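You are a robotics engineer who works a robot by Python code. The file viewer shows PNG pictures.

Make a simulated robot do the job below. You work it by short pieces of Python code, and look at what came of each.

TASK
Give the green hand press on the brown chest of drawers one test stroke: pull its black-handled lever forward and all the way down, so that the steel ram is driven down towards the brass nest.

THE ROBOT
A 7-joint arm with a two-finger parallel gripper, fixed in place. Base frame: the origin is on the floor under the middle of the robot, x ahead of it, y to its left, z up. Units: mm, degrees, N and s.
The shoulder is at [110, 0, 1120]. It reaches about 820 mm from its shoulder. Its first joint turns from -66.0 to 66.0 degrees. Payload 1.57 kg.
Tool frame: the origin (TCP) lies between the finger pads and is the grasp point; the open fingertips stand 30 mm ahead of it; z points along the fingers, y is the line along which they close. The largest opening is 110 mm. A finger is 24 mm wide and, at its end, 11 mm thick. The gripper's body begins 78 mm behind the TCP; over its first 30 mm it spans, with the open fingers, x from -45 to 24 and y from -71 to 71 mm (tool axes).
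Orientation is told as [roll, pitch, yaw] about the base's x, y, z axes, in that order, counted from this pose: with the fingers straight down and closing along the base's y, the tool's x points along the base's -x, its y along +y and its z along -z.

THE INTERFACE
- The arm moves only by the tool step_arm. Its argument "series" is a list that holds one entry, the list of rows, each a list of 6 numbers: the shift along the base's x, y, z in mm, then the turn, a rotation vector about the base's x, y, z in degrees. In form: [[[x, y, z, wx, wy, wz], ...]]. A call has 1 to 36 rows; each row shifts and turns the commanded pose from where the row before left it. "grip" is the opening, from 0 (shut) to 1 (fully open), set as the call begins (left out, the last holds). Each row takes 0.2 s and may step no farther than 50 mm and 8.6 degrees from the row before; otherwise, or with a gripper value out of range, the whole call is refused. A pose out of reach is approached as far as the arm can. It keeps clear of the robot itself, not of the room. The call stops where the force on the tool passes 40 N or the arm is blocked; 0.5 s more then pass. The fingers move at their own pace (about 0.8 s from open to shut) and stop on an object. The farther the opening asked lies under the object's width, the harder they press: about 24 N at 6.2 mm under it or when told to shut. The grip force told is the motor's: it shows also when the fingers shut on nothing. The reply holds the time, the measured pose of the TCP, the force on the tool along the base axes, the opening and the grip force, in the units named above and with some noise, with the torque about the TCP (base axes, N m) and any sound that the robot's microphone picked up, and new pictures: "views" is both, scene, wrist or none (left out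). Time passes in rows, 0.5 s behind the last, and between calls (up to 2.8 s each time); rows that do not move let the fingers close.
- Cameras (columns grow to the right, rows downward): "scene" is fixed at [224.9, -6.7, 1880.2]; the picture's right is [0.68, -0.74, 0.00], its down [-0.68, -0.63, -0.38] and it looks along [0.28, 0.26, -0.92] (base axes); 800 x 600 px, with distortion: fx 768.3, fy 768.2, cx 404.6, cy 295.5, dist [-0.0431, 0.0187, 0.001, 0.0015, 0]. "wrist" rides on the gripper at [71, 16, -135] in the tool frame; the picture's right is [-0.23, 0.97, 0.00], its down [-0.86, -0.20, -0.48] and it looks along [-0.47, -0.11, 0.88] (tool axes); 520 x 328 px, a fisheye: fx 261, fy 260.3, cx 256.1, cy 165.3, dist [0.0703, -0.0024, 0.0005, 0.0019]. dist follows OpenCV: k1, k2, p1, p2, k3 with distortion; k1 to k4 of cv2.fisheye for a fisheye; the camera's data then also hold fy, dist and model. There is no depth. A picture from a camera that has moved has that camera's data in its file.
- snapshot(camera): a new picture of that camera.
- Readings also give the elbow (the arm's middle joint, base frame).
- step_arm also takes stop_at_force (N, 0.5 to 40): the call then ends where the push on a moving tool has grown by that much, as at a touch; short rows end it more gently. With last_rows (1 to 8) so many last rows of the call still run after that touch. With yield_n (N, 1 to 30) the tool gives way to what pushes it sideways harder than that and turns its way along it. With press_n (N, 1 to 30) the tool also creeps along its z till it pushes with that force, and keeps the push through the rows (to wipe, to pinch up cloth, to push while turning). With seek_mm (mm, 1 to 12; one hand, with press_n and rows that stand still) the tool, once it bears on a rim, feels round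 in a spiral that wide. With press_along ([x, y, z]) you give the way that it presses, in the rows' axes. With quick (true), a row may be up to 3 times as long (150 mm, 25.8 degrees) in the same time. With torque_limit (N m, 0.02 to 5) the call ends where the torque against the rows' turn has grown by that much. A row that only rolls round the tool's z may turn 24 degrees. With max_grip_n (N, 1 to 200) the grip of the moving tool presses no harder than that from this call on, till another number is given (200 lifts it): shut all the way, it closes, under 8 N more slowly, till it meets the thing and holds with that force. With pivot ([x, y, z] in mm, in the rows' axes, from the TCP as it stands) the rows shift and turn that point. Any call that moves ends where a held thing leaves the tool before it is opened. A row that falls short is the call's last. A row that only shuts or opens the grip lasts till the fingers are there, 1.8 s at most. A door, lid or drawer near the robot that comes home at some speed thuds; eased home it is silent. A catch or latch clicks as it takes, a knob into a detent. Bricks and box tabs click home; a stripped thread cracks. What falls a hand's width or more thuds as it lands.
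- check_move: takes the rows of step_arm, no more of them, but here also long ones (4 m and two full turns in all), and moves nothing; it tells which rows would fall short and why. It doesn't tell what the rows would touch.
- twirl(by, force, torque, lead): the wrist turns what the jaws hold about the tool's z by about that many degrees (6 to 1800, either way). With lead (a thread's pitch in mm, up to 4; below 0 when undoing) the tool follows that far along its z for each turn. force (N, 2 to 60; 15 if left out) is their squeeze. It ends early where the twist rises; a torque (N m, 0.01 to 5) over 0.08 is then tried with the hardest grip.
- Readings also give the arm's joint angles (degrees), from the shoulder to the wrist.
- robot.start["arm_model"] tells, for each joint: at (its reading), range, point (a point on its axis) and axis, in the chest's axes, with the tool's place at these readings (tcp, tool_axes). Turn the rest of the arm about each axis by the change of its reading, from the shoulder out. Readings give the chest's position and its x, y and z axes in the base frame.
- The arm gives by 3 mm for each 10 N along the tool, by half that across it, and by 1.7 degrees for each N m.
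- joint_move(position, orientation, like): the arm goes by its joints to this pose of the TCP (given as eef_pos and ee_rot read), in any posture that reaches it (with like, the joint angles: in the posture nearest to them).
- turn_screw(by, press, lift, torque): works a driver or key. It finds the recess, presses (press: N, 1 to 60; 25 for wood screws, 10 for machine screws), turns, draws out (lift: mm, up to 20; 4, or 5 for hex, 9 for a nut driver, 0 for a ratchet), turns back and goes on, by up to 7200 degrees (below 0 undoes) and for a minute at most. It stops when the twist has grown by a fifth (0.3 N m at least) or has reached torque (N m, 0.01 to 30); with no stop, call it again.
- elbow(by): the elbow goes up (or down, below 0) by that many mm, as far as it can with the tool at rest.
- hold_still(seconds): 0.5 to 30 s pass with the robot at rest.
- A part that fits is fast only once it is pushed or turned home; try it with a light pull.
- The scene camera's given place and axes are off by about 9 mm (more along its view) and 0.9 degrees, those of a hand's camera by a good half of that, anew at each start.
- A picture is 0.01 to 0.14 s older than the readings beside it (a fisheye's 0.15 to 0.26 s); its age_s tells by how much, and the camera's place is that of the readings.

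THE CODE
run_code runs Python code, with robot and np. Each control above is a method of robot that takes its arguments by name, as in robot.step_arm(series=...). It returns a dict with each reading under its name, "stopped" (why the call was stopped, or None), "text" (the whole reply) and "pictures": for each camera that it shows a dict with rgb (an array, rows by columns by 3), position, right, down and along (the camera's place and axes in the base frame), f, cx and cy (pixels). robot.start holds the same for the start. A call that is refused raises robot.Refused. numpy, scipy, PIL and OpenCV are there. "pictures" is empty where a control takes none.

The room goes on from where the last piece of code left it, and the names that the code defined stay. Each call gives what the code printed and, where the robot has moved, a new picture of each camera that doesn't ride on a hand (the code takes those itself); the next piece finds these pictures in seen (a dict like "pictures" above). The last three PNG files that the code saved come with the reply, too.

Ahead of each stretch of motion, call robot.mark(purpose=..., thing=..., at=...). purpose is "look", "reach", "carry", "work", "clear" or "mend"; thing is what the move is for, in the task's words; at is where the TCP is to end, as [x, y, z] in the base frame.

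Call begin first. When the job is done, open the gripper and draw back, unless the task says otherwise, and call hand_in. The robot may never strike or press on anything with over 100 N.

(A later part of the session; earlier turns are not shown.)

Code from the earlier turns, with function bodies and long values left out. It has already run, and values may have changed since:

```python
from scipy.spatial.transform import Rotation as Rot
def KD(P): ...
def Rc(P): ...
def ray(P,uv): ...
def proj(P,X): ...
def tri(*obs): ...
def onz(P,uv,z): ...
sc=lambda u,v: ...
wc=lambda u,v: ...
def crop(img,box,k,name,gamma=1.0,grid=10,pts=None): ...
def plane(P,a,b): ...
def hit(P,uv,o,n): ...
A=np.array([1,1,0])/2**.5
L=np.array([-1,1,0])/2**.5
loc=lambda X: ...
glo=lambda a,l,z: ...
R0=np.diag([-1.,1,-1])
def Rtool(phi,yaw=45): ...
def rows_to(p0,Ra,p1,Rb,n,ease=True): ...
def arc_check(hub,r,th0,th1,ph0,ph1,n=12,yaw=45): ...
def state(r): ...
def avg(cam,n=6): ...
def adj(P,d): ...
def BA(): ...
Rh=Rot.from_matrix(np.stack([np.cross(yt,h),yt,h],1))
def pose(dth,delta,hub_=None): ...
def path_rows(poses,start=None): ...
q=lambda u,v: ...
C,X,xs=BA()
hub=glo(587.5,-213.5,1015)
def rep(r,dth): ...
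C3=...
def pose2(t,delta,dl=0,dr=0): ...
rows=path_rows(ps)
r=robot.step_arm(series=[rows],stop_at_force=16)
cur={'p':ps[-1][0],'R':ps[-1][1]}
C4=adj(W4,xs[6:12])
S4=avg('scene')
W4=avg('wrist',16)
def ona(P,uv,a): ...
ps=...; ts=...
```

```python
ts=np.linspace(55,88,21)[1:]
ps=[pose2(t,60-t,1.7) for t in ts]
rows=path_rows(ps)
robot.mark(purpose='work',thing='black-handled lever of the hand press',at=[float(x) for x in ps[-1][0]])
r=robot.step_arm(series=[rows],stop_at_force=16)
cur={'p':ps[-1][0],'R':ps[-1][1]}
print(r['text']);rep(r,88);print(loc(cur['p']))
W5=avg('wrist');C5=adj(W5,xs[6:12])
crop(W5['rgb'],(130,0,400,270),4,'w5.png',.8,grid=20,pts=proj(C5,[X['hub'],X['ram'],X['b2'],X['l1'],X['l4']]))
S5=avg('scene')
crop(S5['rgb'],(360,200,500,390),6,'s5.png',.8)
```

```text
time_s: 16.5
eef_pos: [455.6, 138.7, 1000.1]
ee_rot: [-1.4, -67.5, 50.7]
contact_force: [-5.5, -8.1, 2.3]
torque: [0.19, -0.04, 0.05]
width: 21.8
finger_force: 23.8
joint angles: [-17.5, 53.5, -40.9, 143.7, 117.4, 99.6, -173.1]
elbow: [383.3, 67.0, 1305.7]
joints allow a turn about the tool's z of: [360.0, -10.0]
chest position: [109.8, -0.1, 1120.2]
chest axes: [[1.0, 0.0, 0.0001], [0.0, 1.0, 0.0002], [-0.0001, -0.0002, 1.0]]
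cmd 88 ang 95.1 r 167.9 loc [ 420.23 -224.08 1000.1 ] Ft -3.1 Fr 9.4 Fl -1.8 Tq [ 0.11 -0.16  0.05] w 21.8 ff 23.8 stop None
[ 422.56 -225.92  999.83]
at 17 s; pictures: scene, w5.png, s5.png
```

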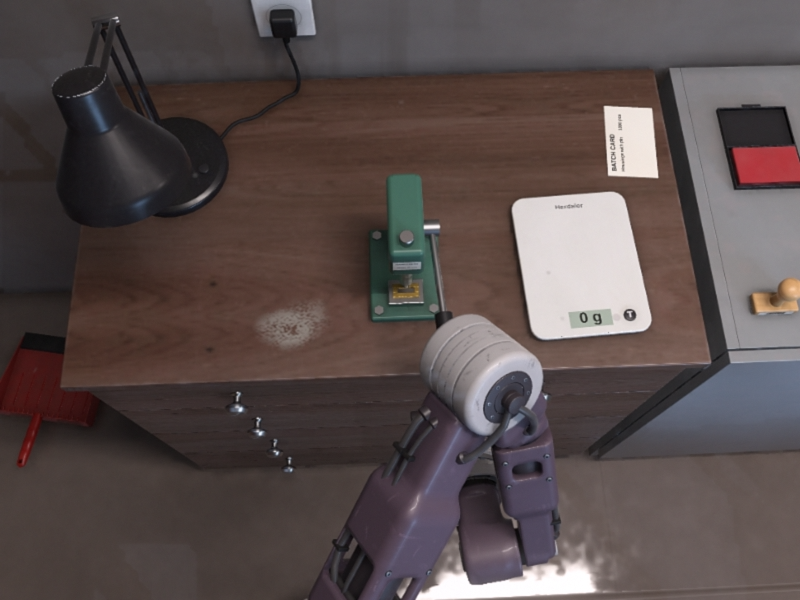

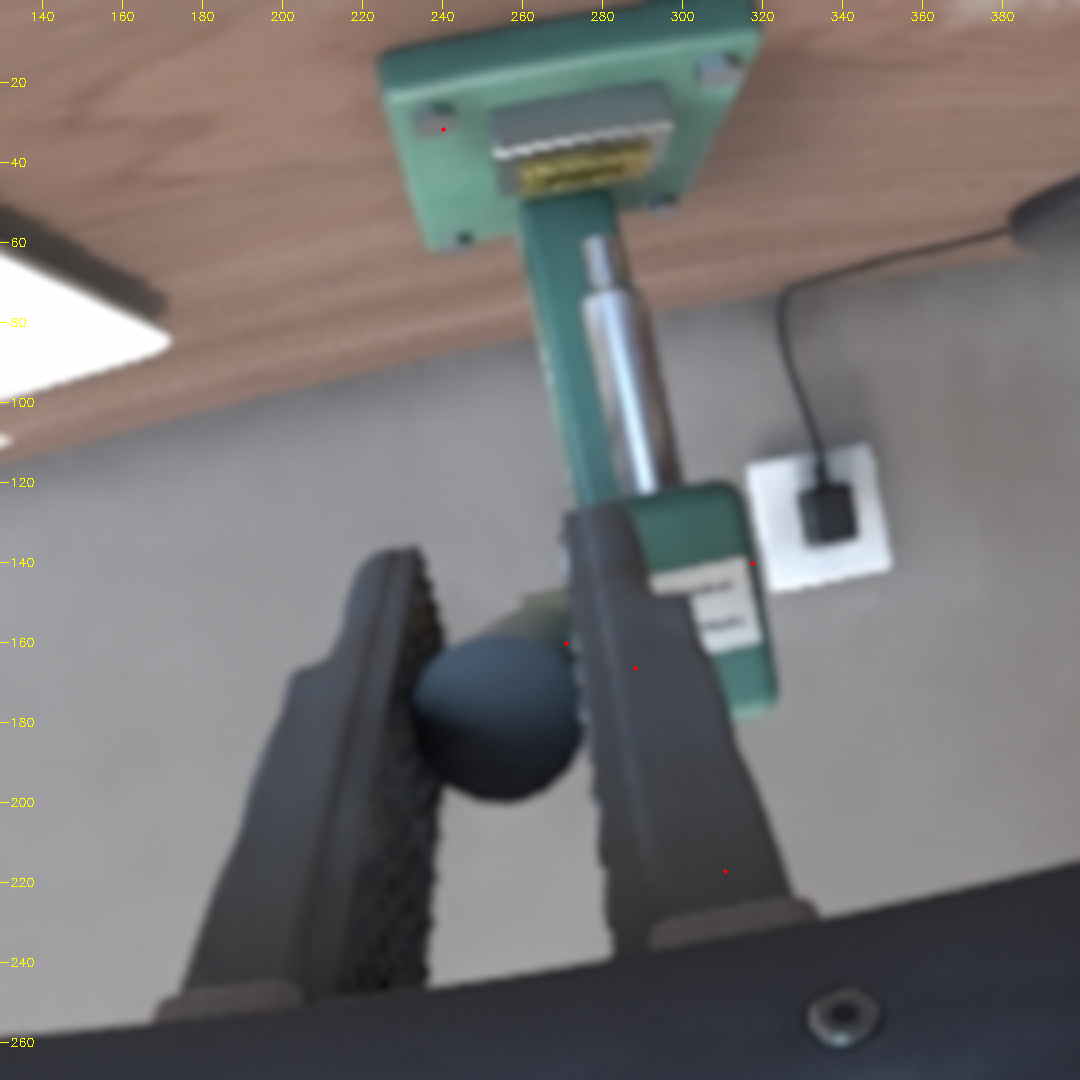

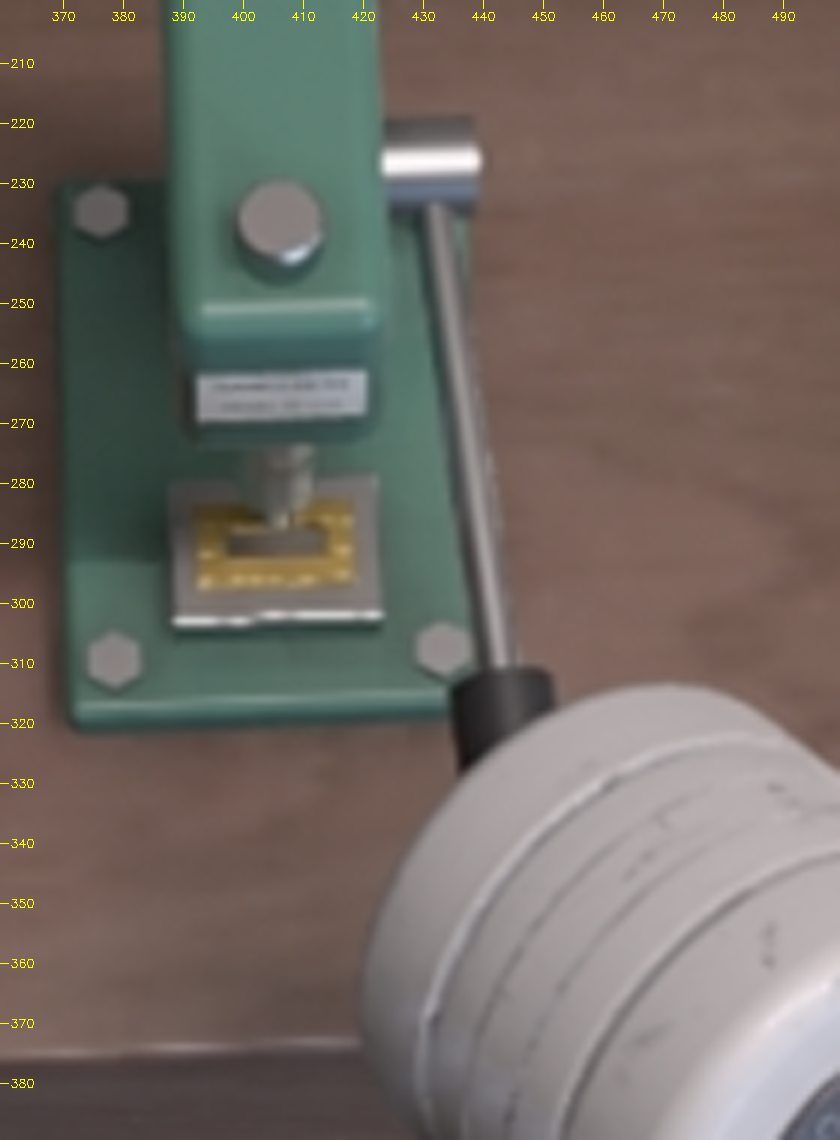

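```python
print('ram top',ona(C['S'],(406.5,222.8),560),ona(C['S'],(406.5,231),560),ona(C['S'],(406.2,236),560),'tip',ona(C5,q(598,237),558),'nest',ona(C5,q(585,172),558))
ts=np.linspace(88,122,22)[1:]
ps=[pose2(t,np.interp(t,[88,122],[60,54])-t,2.0,np.interp(t,[88,94],[0,2.8])) for t in ts]
rows=path_rows(ps)
ck=robot.check_move(series=[rows])['text'];print(ck)
if ck.startswith('every'):
    robot.mark(purpose='work',thing='black-handled lever of the hand press',at=[float(x) for x in ps[-1][0]])
    r=robot.step_arm(series=[rows],stop_at_force=12)
    print(r['text']);rep(r,122)
    W6=avg('wrist');C6=adj(W6,xs[6:12])
    crop(W6['rgb'],(130,0,400,270),4,'w6.png',.8,grid=20,pts=proj(C6,[X['hub'],X['ram'],X['b2'],X['l1'],X['l4']]))
    S6=avg('scene')
    crop(S6['rgb'],(360,200,500,390),6,'s6.png',.8)
```

```text
ram top [ 560.   -182.43 1086.48] [ 560.   -182.55 1065.25] [ 560.   -182.27 1051.87] tip [ 558.   -184.01  901.42] nest [ 558.   -183.56  881.88]
every row is in reach
time_s: 19.4
eef_pos: [462.4, 143.4, 952.9]
ee_rot: [-4.2, -64.4, 53.0]
contact_force: [-5.7, -3.6, -0.3]
torque: [0.04, -0.1, 0.02]
width: 21.8
finger_force: 24.1
joint angles: [-21.0, 62.5, -40.6, 141.4, 124.6, 102.3, -173.7]
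elbow: [403.5, 96.2, 1255.6]
joints allow a turn about the tool's z of: [360.0, -10.0]
chest position: [109.8, 0.0, 1120.2]
chest axes: [[1.0, 0.0, 0.0001], [0.0, 1.0, 0.0001], [-0.0001, -0.0001, 1.0]]
heard: thud
stopped in row 12: the force on the tool changed by as much as was asked; the commanded pose now lies on the row's line, as far along as the tool got
cmd 122 ang 111.3 r 170.8 loc [ 428.37 -225.57  952.9 ] Ft -2.1 Fr 6.2 Fl 1.5 Tq [-0.04 -0.1   0.02] w 21.8 ff 24.1 stop stopped in row 12: the force on the tool changed by as much as was asked; the commanded pose now lies on the row's line, as far along as the tool got
at 19 s; pictures: scene, w6.png, s6.png
```

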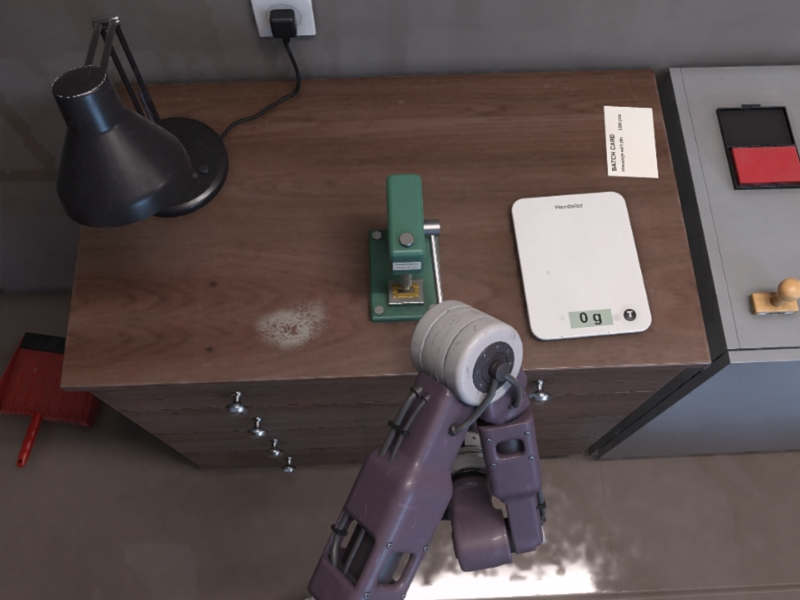

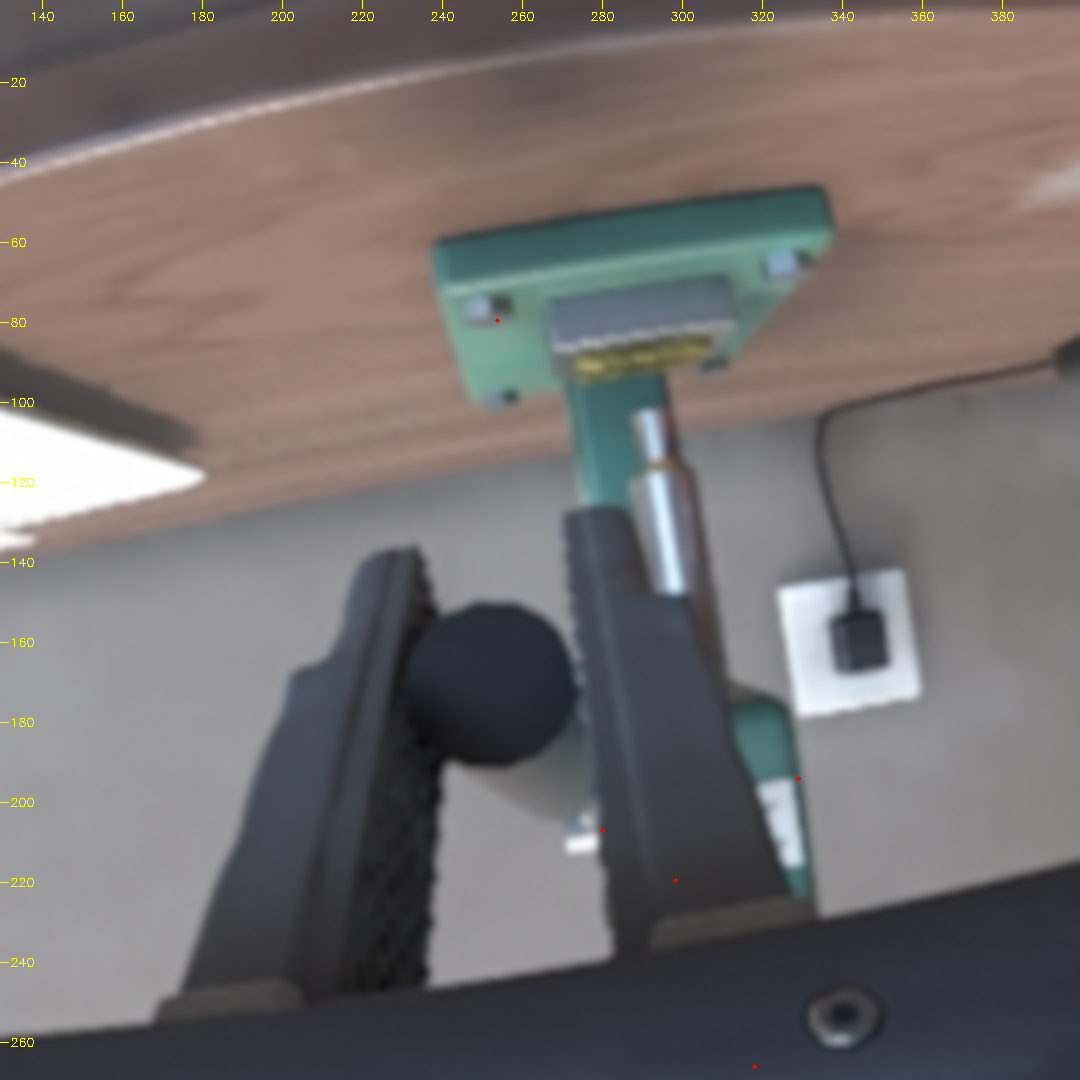

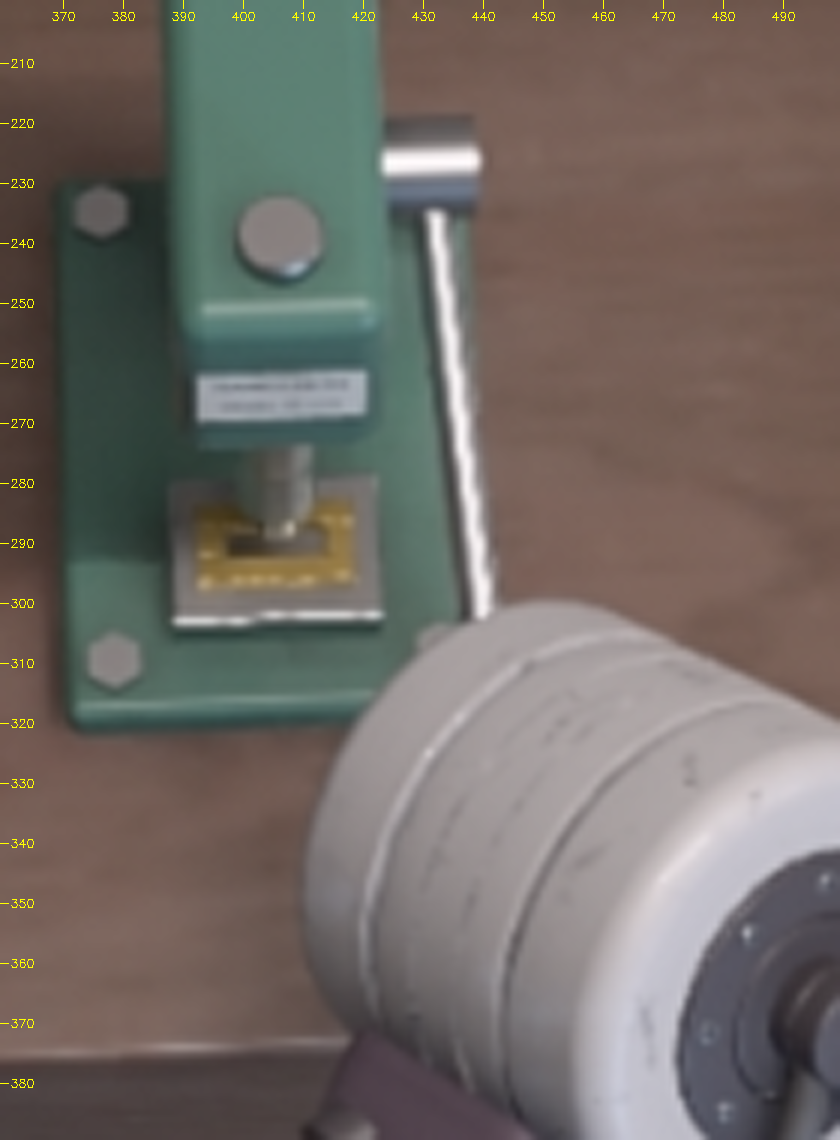

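```python
print('ram top',ona(C['S'],(406.2,238.5),560),'tip',ona(C6,q(652,410),558))
p,R=state(r);u=p-hub;u-=L*(u@L);u/=np.linalg.norm(u);tn=np.cross(-L,u)
d=tn*3+u*0.8
robot.mark(purpose='work',thing='black-handled lever of the hand press',at=[float(x) for x in p+d])
r=robot.step_arm(series=[[list(map(float,np.r_[d/3,0,0,0]))]*3])
print(r['text']);rep(r,106)
W7=avg('wrist');C7=adj(W7,xs[6:12])
crop(W7['rgb'],(130,0,400,270),4,'w7.png',.8,grid=20)
S7=avg('scene')
crop(S7['rgb'],(360,200,500,390),6,'s7.png',.8)
```

```text
ram top [ 560.   -182.31 1045.02] tip [ 558.   -182.93  896.24]
time_s: 20.2
eef_pos: [462.5, 143.5, 952.7]
ee_rot: [-4.0, -64.1, 52.9]
contact_force: [-13.0, -5.1, 5.9]
torque: [0.07, -0.09, -0.02]
width: 21.8
finger_force: 24.2
joint angles: [-21.2, 62.3, -40.7, 141.3, 124.6, 101.7, -173.3]
elbow: [400.9, 95.8, 1259.9]
joints allow a turn about the tool's z of: [360.0, -10.0]
chest position: [109.5, -0.1, 1120.2]
chest axes: [[1.0, 0.0, 0.0004], [0.0, 1.0, 0.0002], [-0.0004, -0.0002, 1.0]]
cmd 106 ang 111.4 r 170.8 loc [ 428.51 -225.57  952.7 ] Ft -10.2 Fr 9.8 Fl 5.6 Tq [-0.01 -0.11 -0.02] w 21.8 ff 24.2 stop None
at 20 s; pictures: scene, w7.png, s7.png
```

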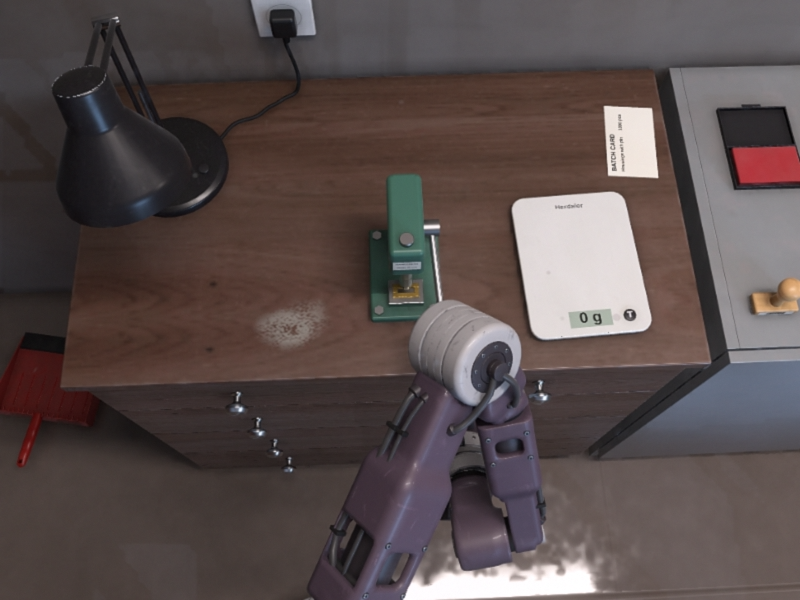

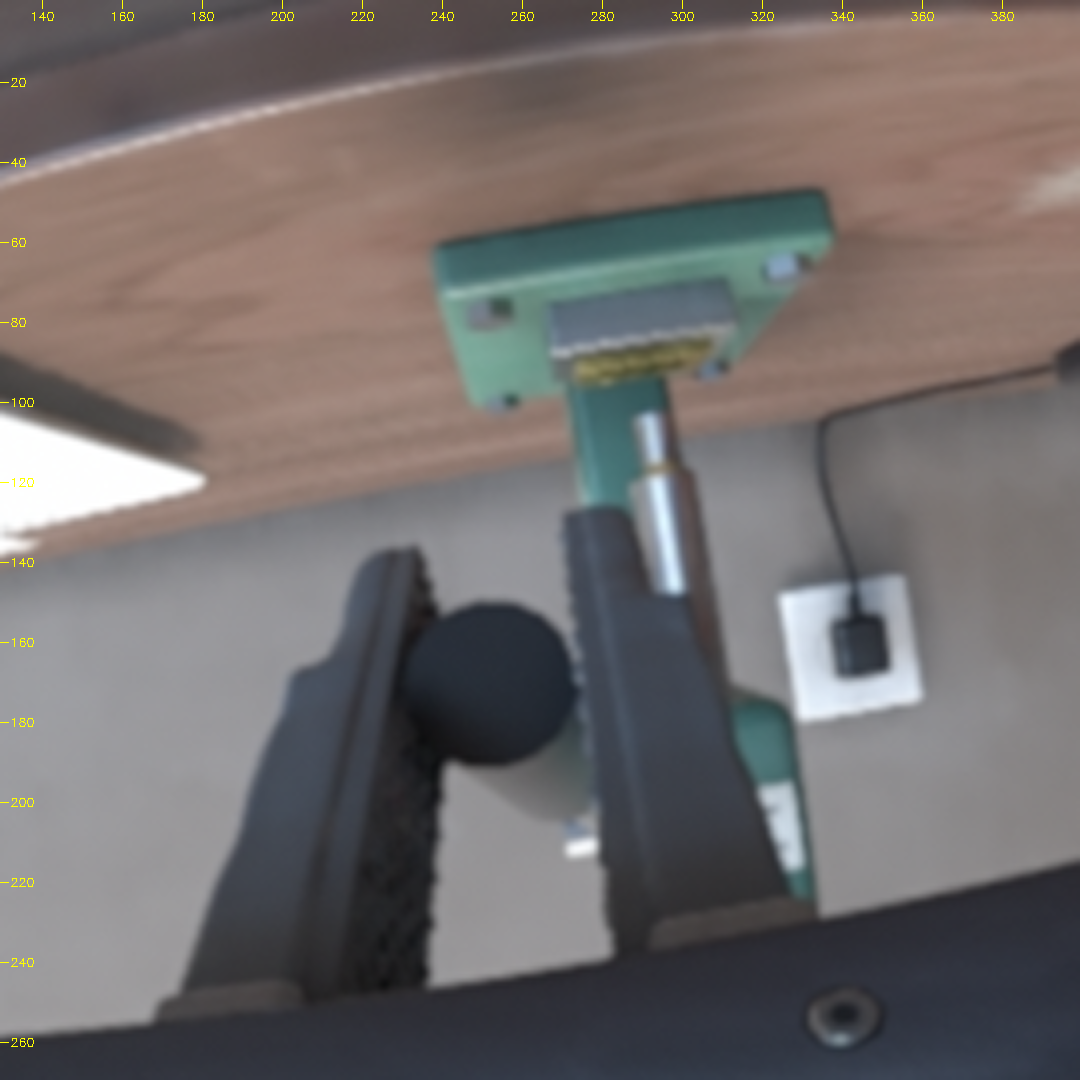

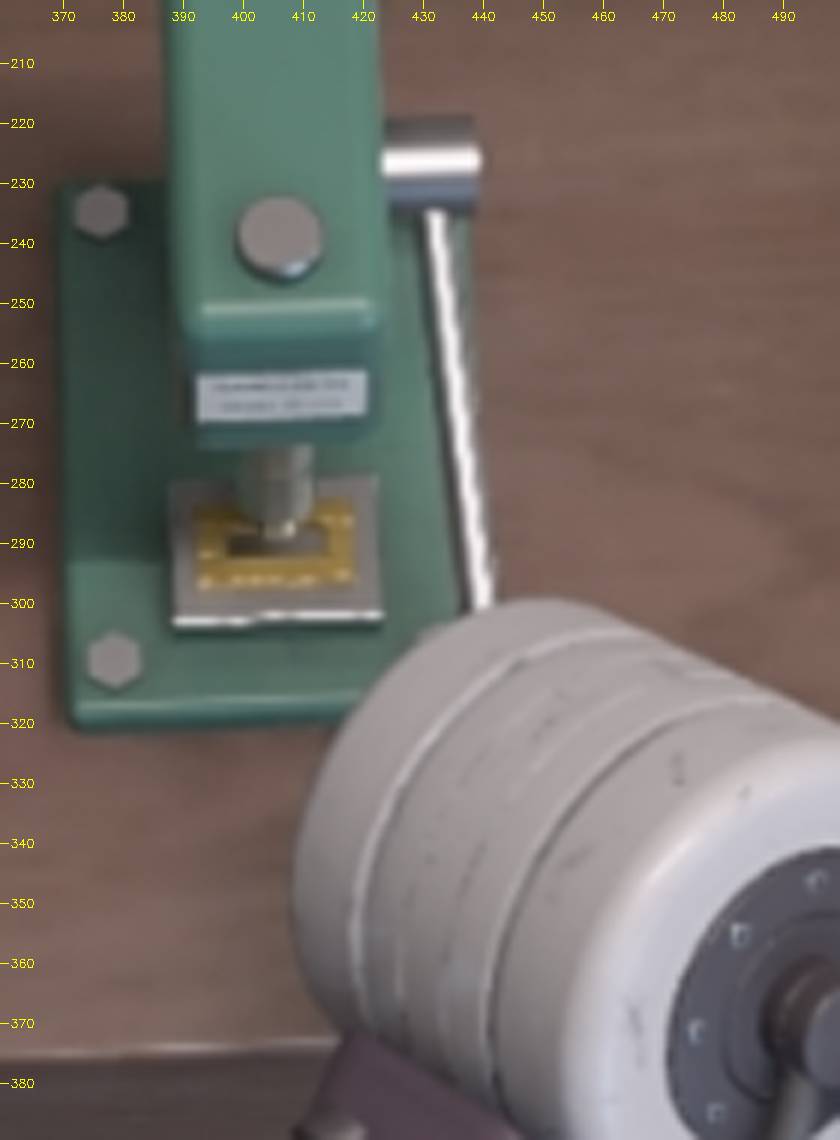

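```python
p,R=state(r)
d=-tn*4.0+u*0.9+L*0.3
robot.mark(purpose='clear',thing='black-handled lever of the hand press',at=[float(x) for x in p])
r=robot.step_arm(series=[[list(map(float,np.r_[d/2,0,0,0]))]*2+[[0]*6]*3])
print(r['text']);rep(r,105)
```

```text
time_s: 21.3
eef_pos: [461.4, 143.7, 952.3]
ee_rot: [-3.9, -63.8, 52.7]
contact_force: [-5.2, 0.4, 0.3]
mean force: [-4.64, 0.64, 0.24]
torque: [-0.05, 0.05, -0.09]
width: 21.8
finger_force: 23.8
joint angles: [-21.4, 61.7, -41.0, 141.5, 124.2, 101.0, -172.9]
elbow: [402.1, 93.7, 1260.6]
joints allow a turn about the tool's z of: [360.0, -10.0]
chest position: [109.8, 0.1, 1120.2]
chest axes: [[1.0, 0.0, 0.0001], [0.0, 1.0, 0.0], [-0.0001, 0.0, 1.0]]
cmd 105 ang 111.4 r 171.5 loc [ 427.87 -224.65  952.3 ] Ft -1.5 Fr 3.0 Fl 4.0 Tq [-0.    0.07 -0.09] w 21.8 ff 23.8 stop None
at 21 s; pictures: scene
```

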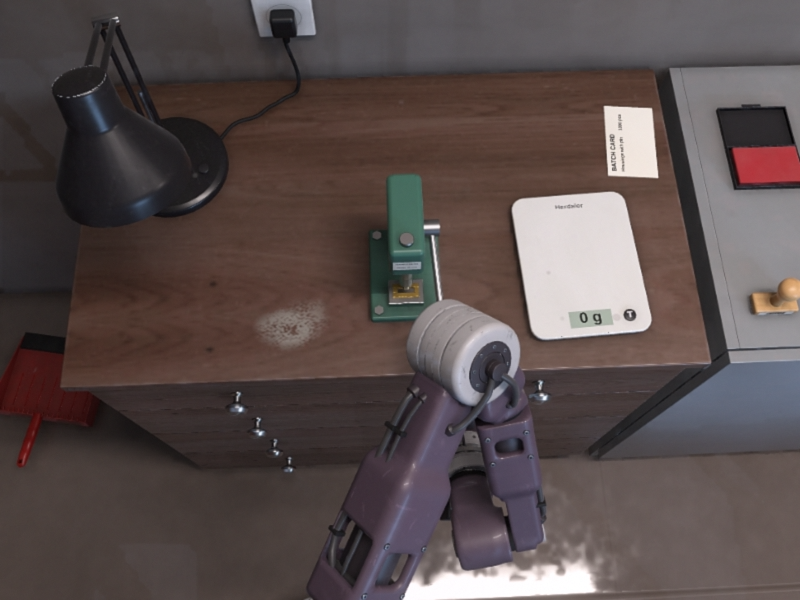

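```python
d=-tn*1.2+L*0.6
r=robot.step_arm(series=[[list(map(float,np.r_[d,0,0,0]))]+[[0]*6]*3])
print(r['text']);rep(r,105)
Ft=np.array(r['mean force'])@tn;print(Ft)
if Ft>-0.4:
    r=robot.step_arm(series=[[[0]*6]],grip=0.55)
    print(r['text']);rep(r,105)
    W8=avg('wrist');crop(W8['rgb'],(130,0,400,270),4,'w8.png',.8,grid=20)
```

```text
time_s: 22.2
eef_pos: [462.0, 142.1, 954.1]
ee_rot: [-3.6, -63.5, 52.6]
contact_force: [-4.5, 0.7, 0.3]
mean force: [-4.54, 0.26, 0.05]
torque: [-0.12, 0.07, -0.02]
width: 21.8
finger_force: 24.3
joint angles: [-21.6, 61.3, -41.3, 141.5, 123.9, 100.6, -172.7]
elbow: [399.3, 93.2, 1264.6]
joints allow a turn about the tool's z of: [360.0, -10.0]
chest position: [109.8, 0.1, 1120.2]
chest axes: [[1.0, 0.0, 0.0001], [0.0, 1.0, 0.0], [-0.0001, 0.0, 1.0]]
cmd 105 ang 110.8 r 171.5 loc [ 427.16 -226.2   954.1 ] Ft -1.2 Fr 2.4 Fl 3.7 Tq [-0.04  0.13 -0.02] w 21.8 ff 24.3 stop None
-1.146789410120528
at 22 s; pictures: scene
```

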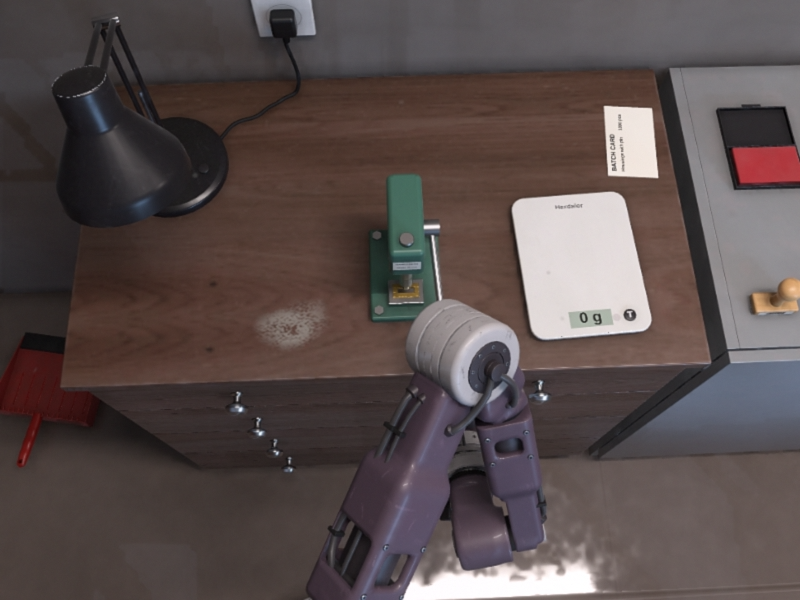

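```python
W8=avg('wrist');C8=adj(W8,xs[6:12])
p,R=state(r);Rt=R.as_matrix()@R0
def endface(Cw,uv,Rr=184.5):
    o,d=ray(Cw,uv);s=np.linspace(110,170,601);P=o+s[:,None]*d;U=P-hub;U-=np.outer(U@L,L)
    i=np.argmin(abs(np.linalg.norm(U,axis=1)-Rr));return P[i],s[i],np.degrees(np.arctan2(-U[i]@A,U[i][2]))
E,s,ang=endface(C8,q(490,685));print(Rt.T@(E-p),s,ang)
E0,s0,ang0=endface(C['W2'],q(515,763));print(s0,ang0)
Tn=ang-ang0
ax=(hub-E)/np.linalg.norm(hub-E);G=E+ax*14;Gt=R.inv().apply(G-p);print('G',Rt.T@(G-p),'stroke',Tn)
Rel=(Rot.from_rotvec(-L*Tn,degrees=True)*Rh).inv()*R;e=Rel.as_euler('yxz',degrees=True);print(e)
def back(t):
    f=(Tn-t)/Tn;k=max(0,1-f*4)
    Rr=Rot.from_rotvec(-L*t,degrees=True)*Rh*Rot.from_euler('yxz',[e[0]*(1-f)-5*f,e[1]*k,e[2]*k],degrees=True)
    Gp=hub+Rot.from_rotvec(-L*(t-Tn),degrees=True).apply(G-hub)
    return Gp-Rr.apply(Gt),Rr
cur={'p':p,'R':R}
ck=robot.check_move(series=[path_rows([back(t) for t in np.linspace(Tn,0,36)[1:]])])['text'];print(ck,loc(back(0)[0]))
def moment(r):
    p,R=state(r);F=np.array(r.get('mean force',r['contact_force']),float)
    return float((np.cross((p-hub)/1000,F)+np.array(r['torque']))@L)
print('moment now',moment(r))
if ck.startswith('every'):
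    ps=[back(Tn-x) for x in (1,3,5.5,8,9)]
    robot.mark(purpose='work',thing='black-handled lever of the hand press, eased back on its spring',at=[float(x) for x in ps[-1][0]])
    r=robot.step_arm(series=[path_rows(ps)+[[0]*6]*2])
    cur={'p':ps[-1][0],'R':ps[-1][1]}
    print(r['text']);rep(r,Tn-9);print('moment',moment(r))
```

```text
[  5.87  -3.31 -13.13] 136.6 109.04768305395292
136.5 6.280859247208601
G [-4.1  -3.15 -3.31] stroke 102.76682380674433
[46.33  0.04  0.02]
every row is in reach [ 565.49 -225.85 1180.72]
moment now 0.3266759248295402
time_s: 23.7
eef_pos: [458.1, 139.6, 977.5]
ee_rot: [-2.3, -59.3, 51.5]
contact_force: [1.8, 2.6, 1.0]
mean force: [1.86, 1.6, 1.05]
torque: [-0.11, 0.12, 0.02]
width: 21.8
finger_force: 24.3
joint angles: [-25.2, 52.3, -46.1, 142.2, 118.7, 91.2, -166.4]
elbow: [368.3, 102.2, 1307.4]
joints allow a turn about the tool's z of: [360.0, -20.0]
chest position: [109.9, 0.1, 1120.2]
chest axes: [[1.0, 0.0, 0.0], [0.0, 1.0, 0.0], [0.0, 0.0, 1.0]]
cmd 93.76682380674433 ang 102.8 r 169.1 loc [ 422.64 -225.21  977.5 ] Ft -0.3 Fr -3.3 Fl 0.6 Tq [0.01 0.16 0.02] w 21.8 ff 24.3 stop None
moment 0.24399284554299183
at 24 s; pictures: scene
```

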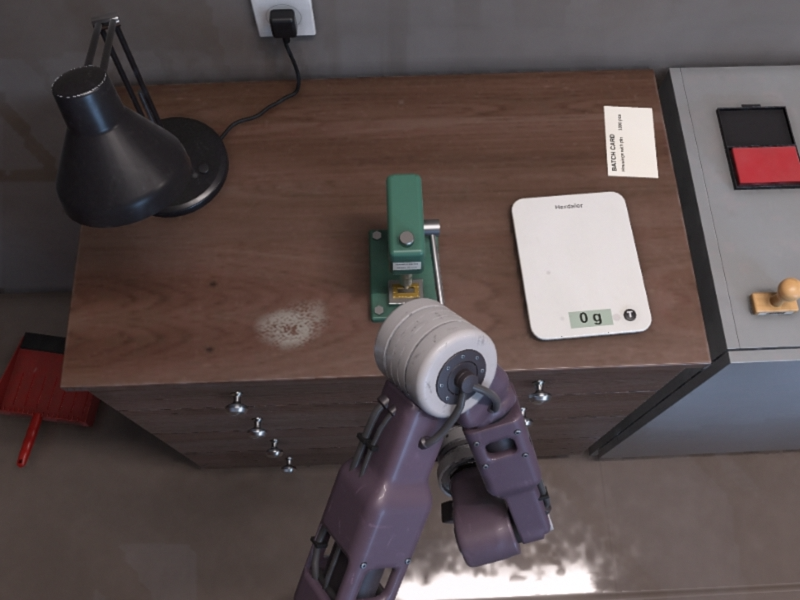

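```python
s=np.linspace(0,1,31)[1:];s=0.6*s+0.4*(3*s**2-2*s**3)
ts=(Tn-9)+(5-(Tn-9))*s
ps=[back(t) for t in ts]
rows=path_rows(ps)
ck=robot.check_move(series=[rows])['text'];print(ck)
if ck.startswith('every'):
    robot.mark(purpose='work',thing='black-handled lever of the hand press, eased back on its spring',at=[float(x) for x in back(0)[0]])
    r=robot.step_arm(series=[rows])
    cur={'p':ps[-1][0],'R':ps[-1][1]}
    print(r['text']);rep(r,5);print('moment',moment(r))
    W9=avg('wrist');C9=adj(W9,xs[6:12])
    crop(W9['rgb'],(130,0,400,270),4,'w9.png',.8,grid=20,pts=proj(C9,[X['hub'],X['ram'],X['b2'],X['l1'],X['l4'],X['top']]))
```

```text
every row is in reach
time_s: 30.6
eef_pos: [550.1, 231.2, 1177.4]
ee_rot: [4.6, -14.4, 45.1]
contact_force: [1.0, 0.4, -2.3]
torque: [-0.15, 0.14, 0.03]
width: 21.8
finger_force: 23.5
joint angles: [-45.3, 38.2, -38.8, 53.5, 34.0, 84.4, -30.8]
elbow: [278.9, 147.4, 1371.0]
joints allow a turn about the tool's z of: [210.0, -150.0]
chest position: [110.0, 0.2, 1120.2]
chest axes: [[1.0, 0.0, -0.0001], [0.0, 1.0, -0.0001], [0.0001, 0.0001, 1.0]]
cmd 5 ang 12.2 r 166.1 loc [ 552.46 -225.5  1177.4 ] Ft -0.5 Fr -2.5 Fl -0.4 Tq [-0.01  0.21  0.03] w 21.8 ff 23.5 stop None
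moment 0.28524257903908656
at 31 s; pictures: scene, w9.png
```

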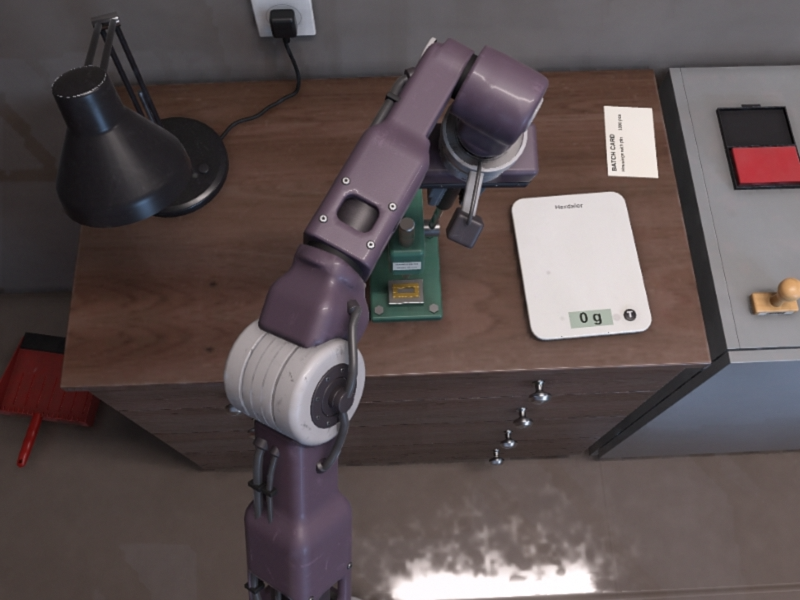

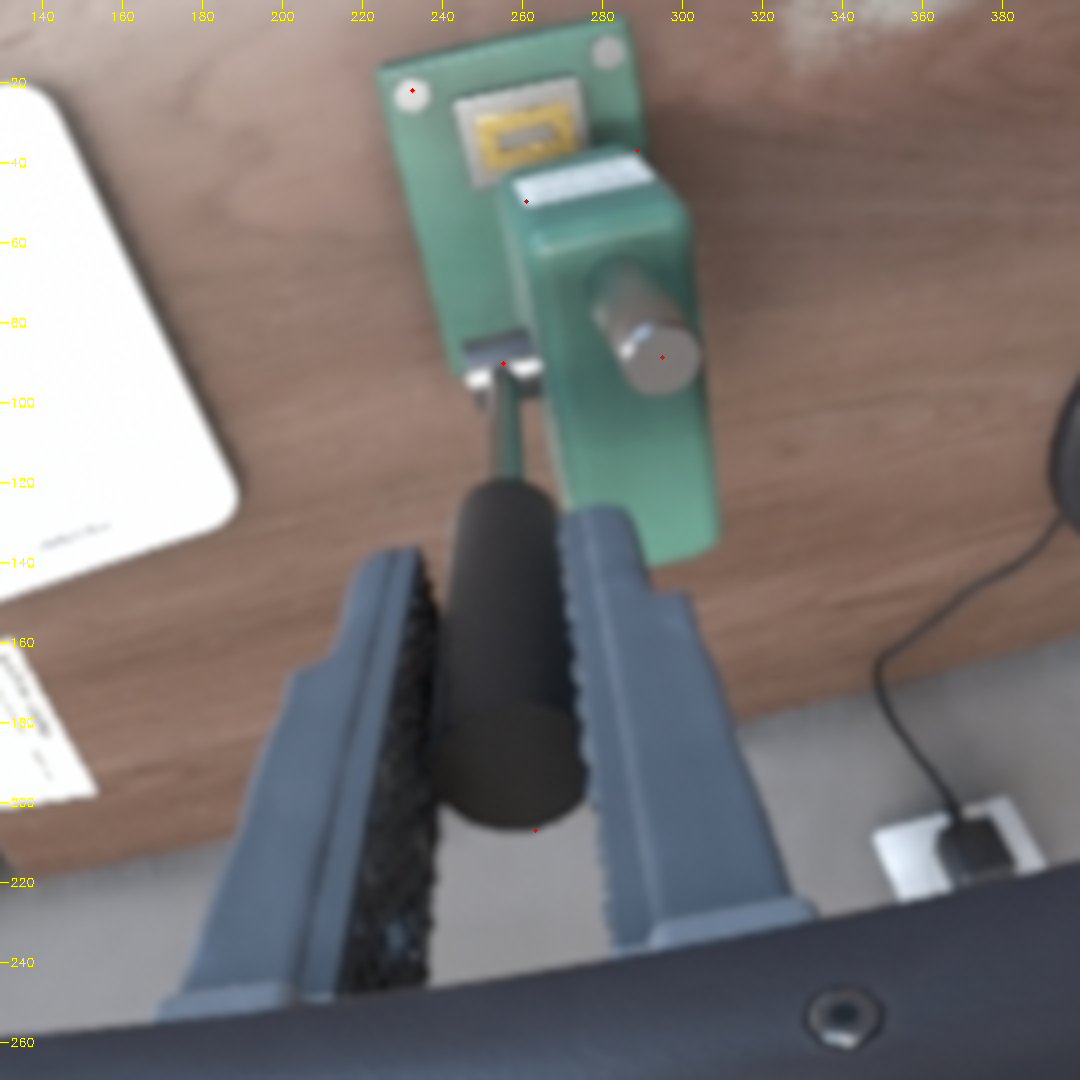

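```python
_,_,a9=endface(C9,q(513,766));rem=a9-ang0;print(rem)
tend=5-max(rem-1.0,0)
ps=[back(t) for t in np.linspace(5,tend,5)[1:]]
robot.mark(purpose='work',thing='black-handled lever of the hand press, eased back on its spring',at=[float(x) for x in ps[-1][0]])
r=robot.step_arm(series=[path_rows(ps)]);cur={'p':ps[-1][0],'R':ps[-1][1]}
rep(r,tend)
Wa=avg('wrist',3)
p1=glo(470,-215,1275);R1=Rtool(15)
rows=rows_to(cur['p'],cur['R'],p1,R1,8)
print(robot.check_move(series=[rows])['text'])
robot.mark(purpose='clear',thing='black-handled lever of the hand press',at=[float(x) for x in p1])
r=robot.step_arm(series=[[[0]*6]],grip=0.7);rep(r,tend);print('free moment',moment(r))
Wb=avg('wrist',3)
crop(np.concatenate([Wa['rgb'][:260,200:320],Wb['rgb'][:260,200:320]],1),(0,0,240,260),4,'rel.png',.8,grid=20)
if r['width']>60:
    r=robot.step_arm(series=[rows],grip=1.0);cur={'p':p1,'R':R1}
    print(r['text'])
    Wc=avg('wrist');Cc=adj(Wc,xs[6:12])
    crop(Wc['rgb'],(0,0,520,328),3,'end.png',.9,grid=0,pts=proj(Cc,[X['top'],X['ram'],X['b2']]))
```

```text
3.914220783599508
cmd 2.085779216400492 ang 8.8 r 166.7 loc [ 562.08 -226.63 1179.7 ] Ft -0.2 Fr -0.2 Fl -1.3 Tq [ 0.02  0.28 -0.01] w 21.8 ff 23.8 stop None
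every row is in reach
cmd 2.085779216400492 ang 8.5 r 167.9 loc [ 562.79 -225.21 1181.1 ] Ft -0.2 Fr 0.4 Fl 0.7 Tq [-0.02 -0.01 -0.01] w 77.2 ff 0.1 stop None
free moment -0.04061812400165299
time_s: 35.6
eef_pos: [485.4, 182.8, 1273.9]
ee_rot: [-0.1, -15.6, 45.1]
contact_force: [-0.7, 0.1, -0.2]
torque: [-0.01, -0.04, 0.0]
width: 109.6
finger_force: 0.0
joint angles: [-55.0, 22.0, -43.8, 59.4, 22.6, 89.9, -27.1]
elbow: [209.8, 106.0, 1424.7]
joints allow a turn about the tool's z of: [210.0, -150.0]
chest position: [109.9, 0.1, 1120.2]
chest axes: [[1.0, 0.0, 0.0], [0.0, 1.0, 0.0], [0.0, 0.0, 1.0]]
at 36 s; pictures: scene, rel.png, end.png
```

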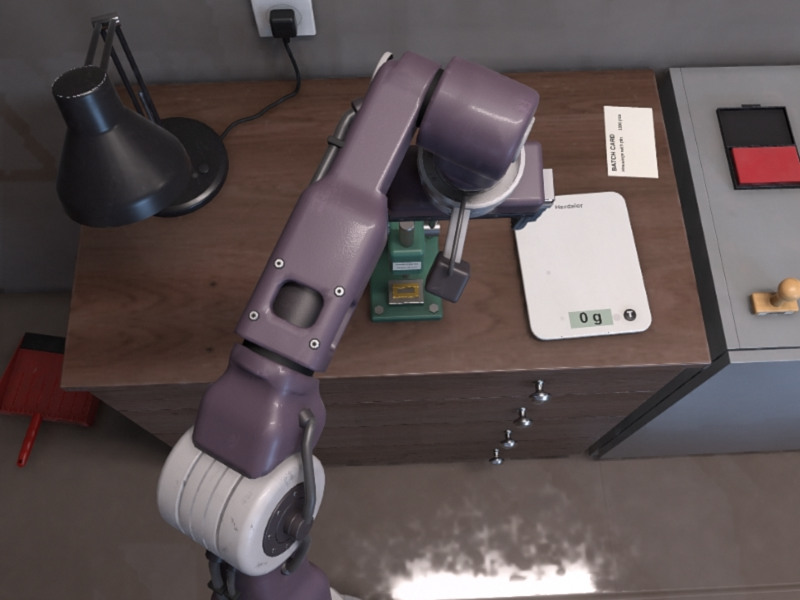

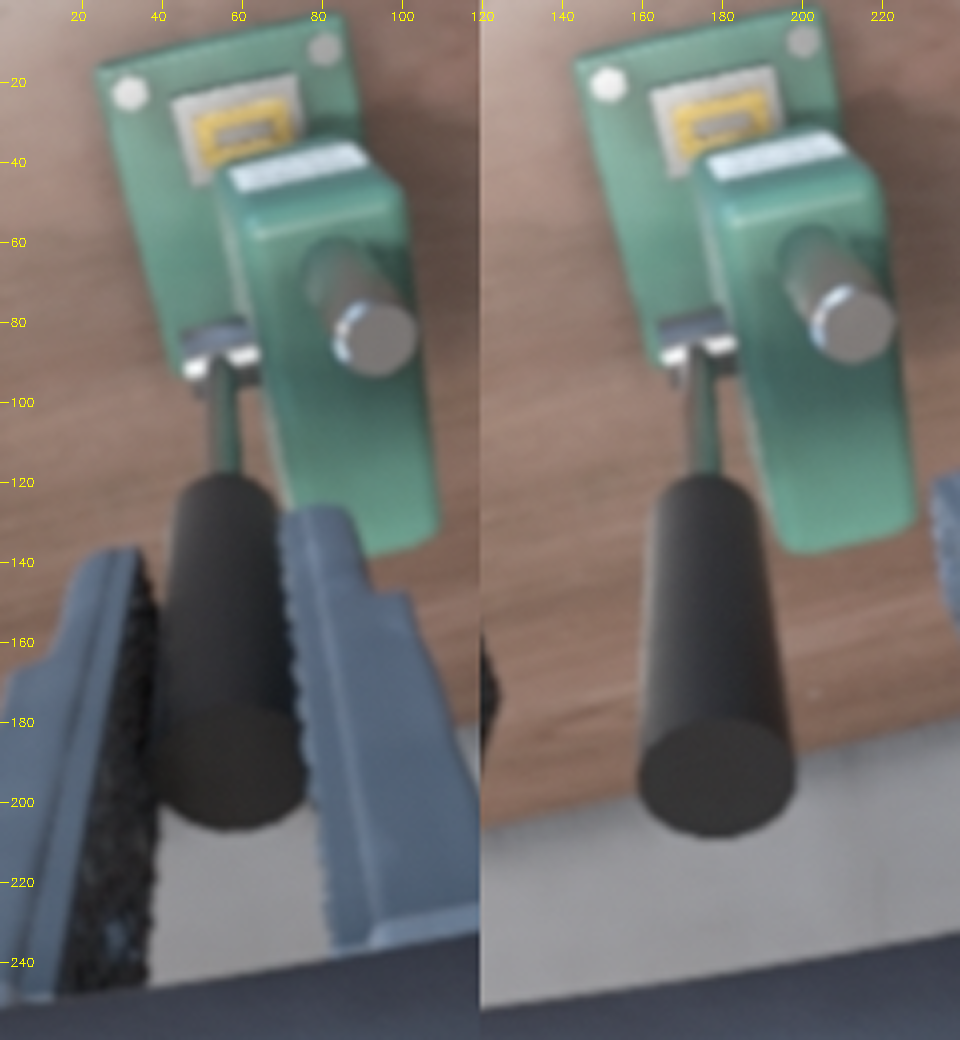

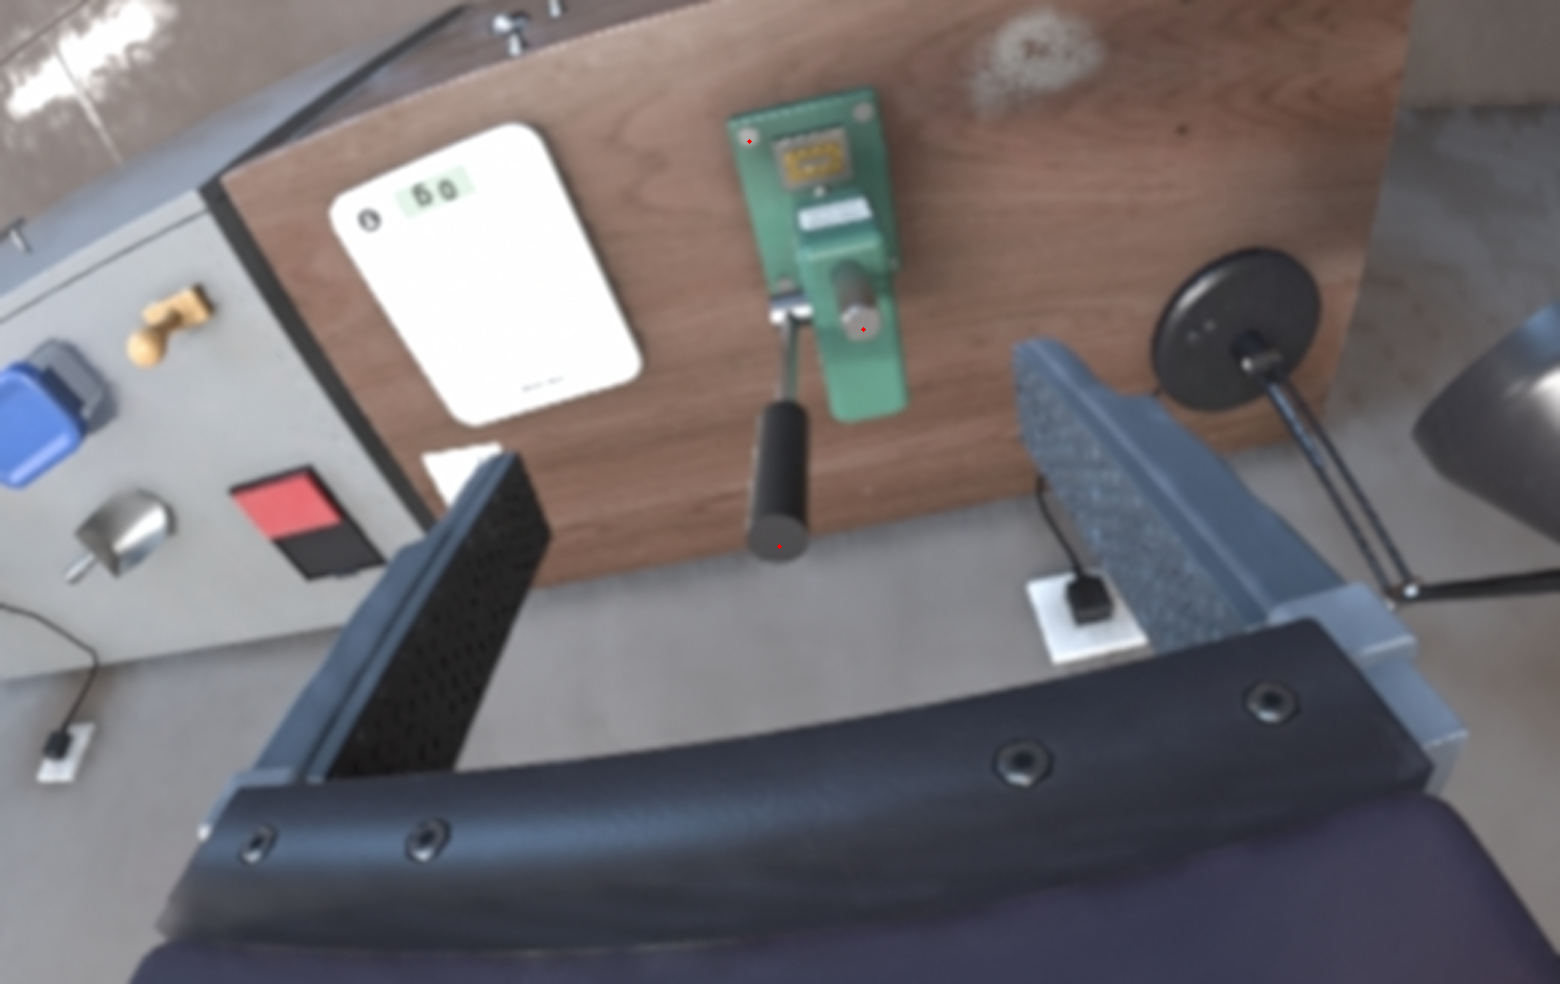

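Request:
hand_in()

```text
Handed in.
```

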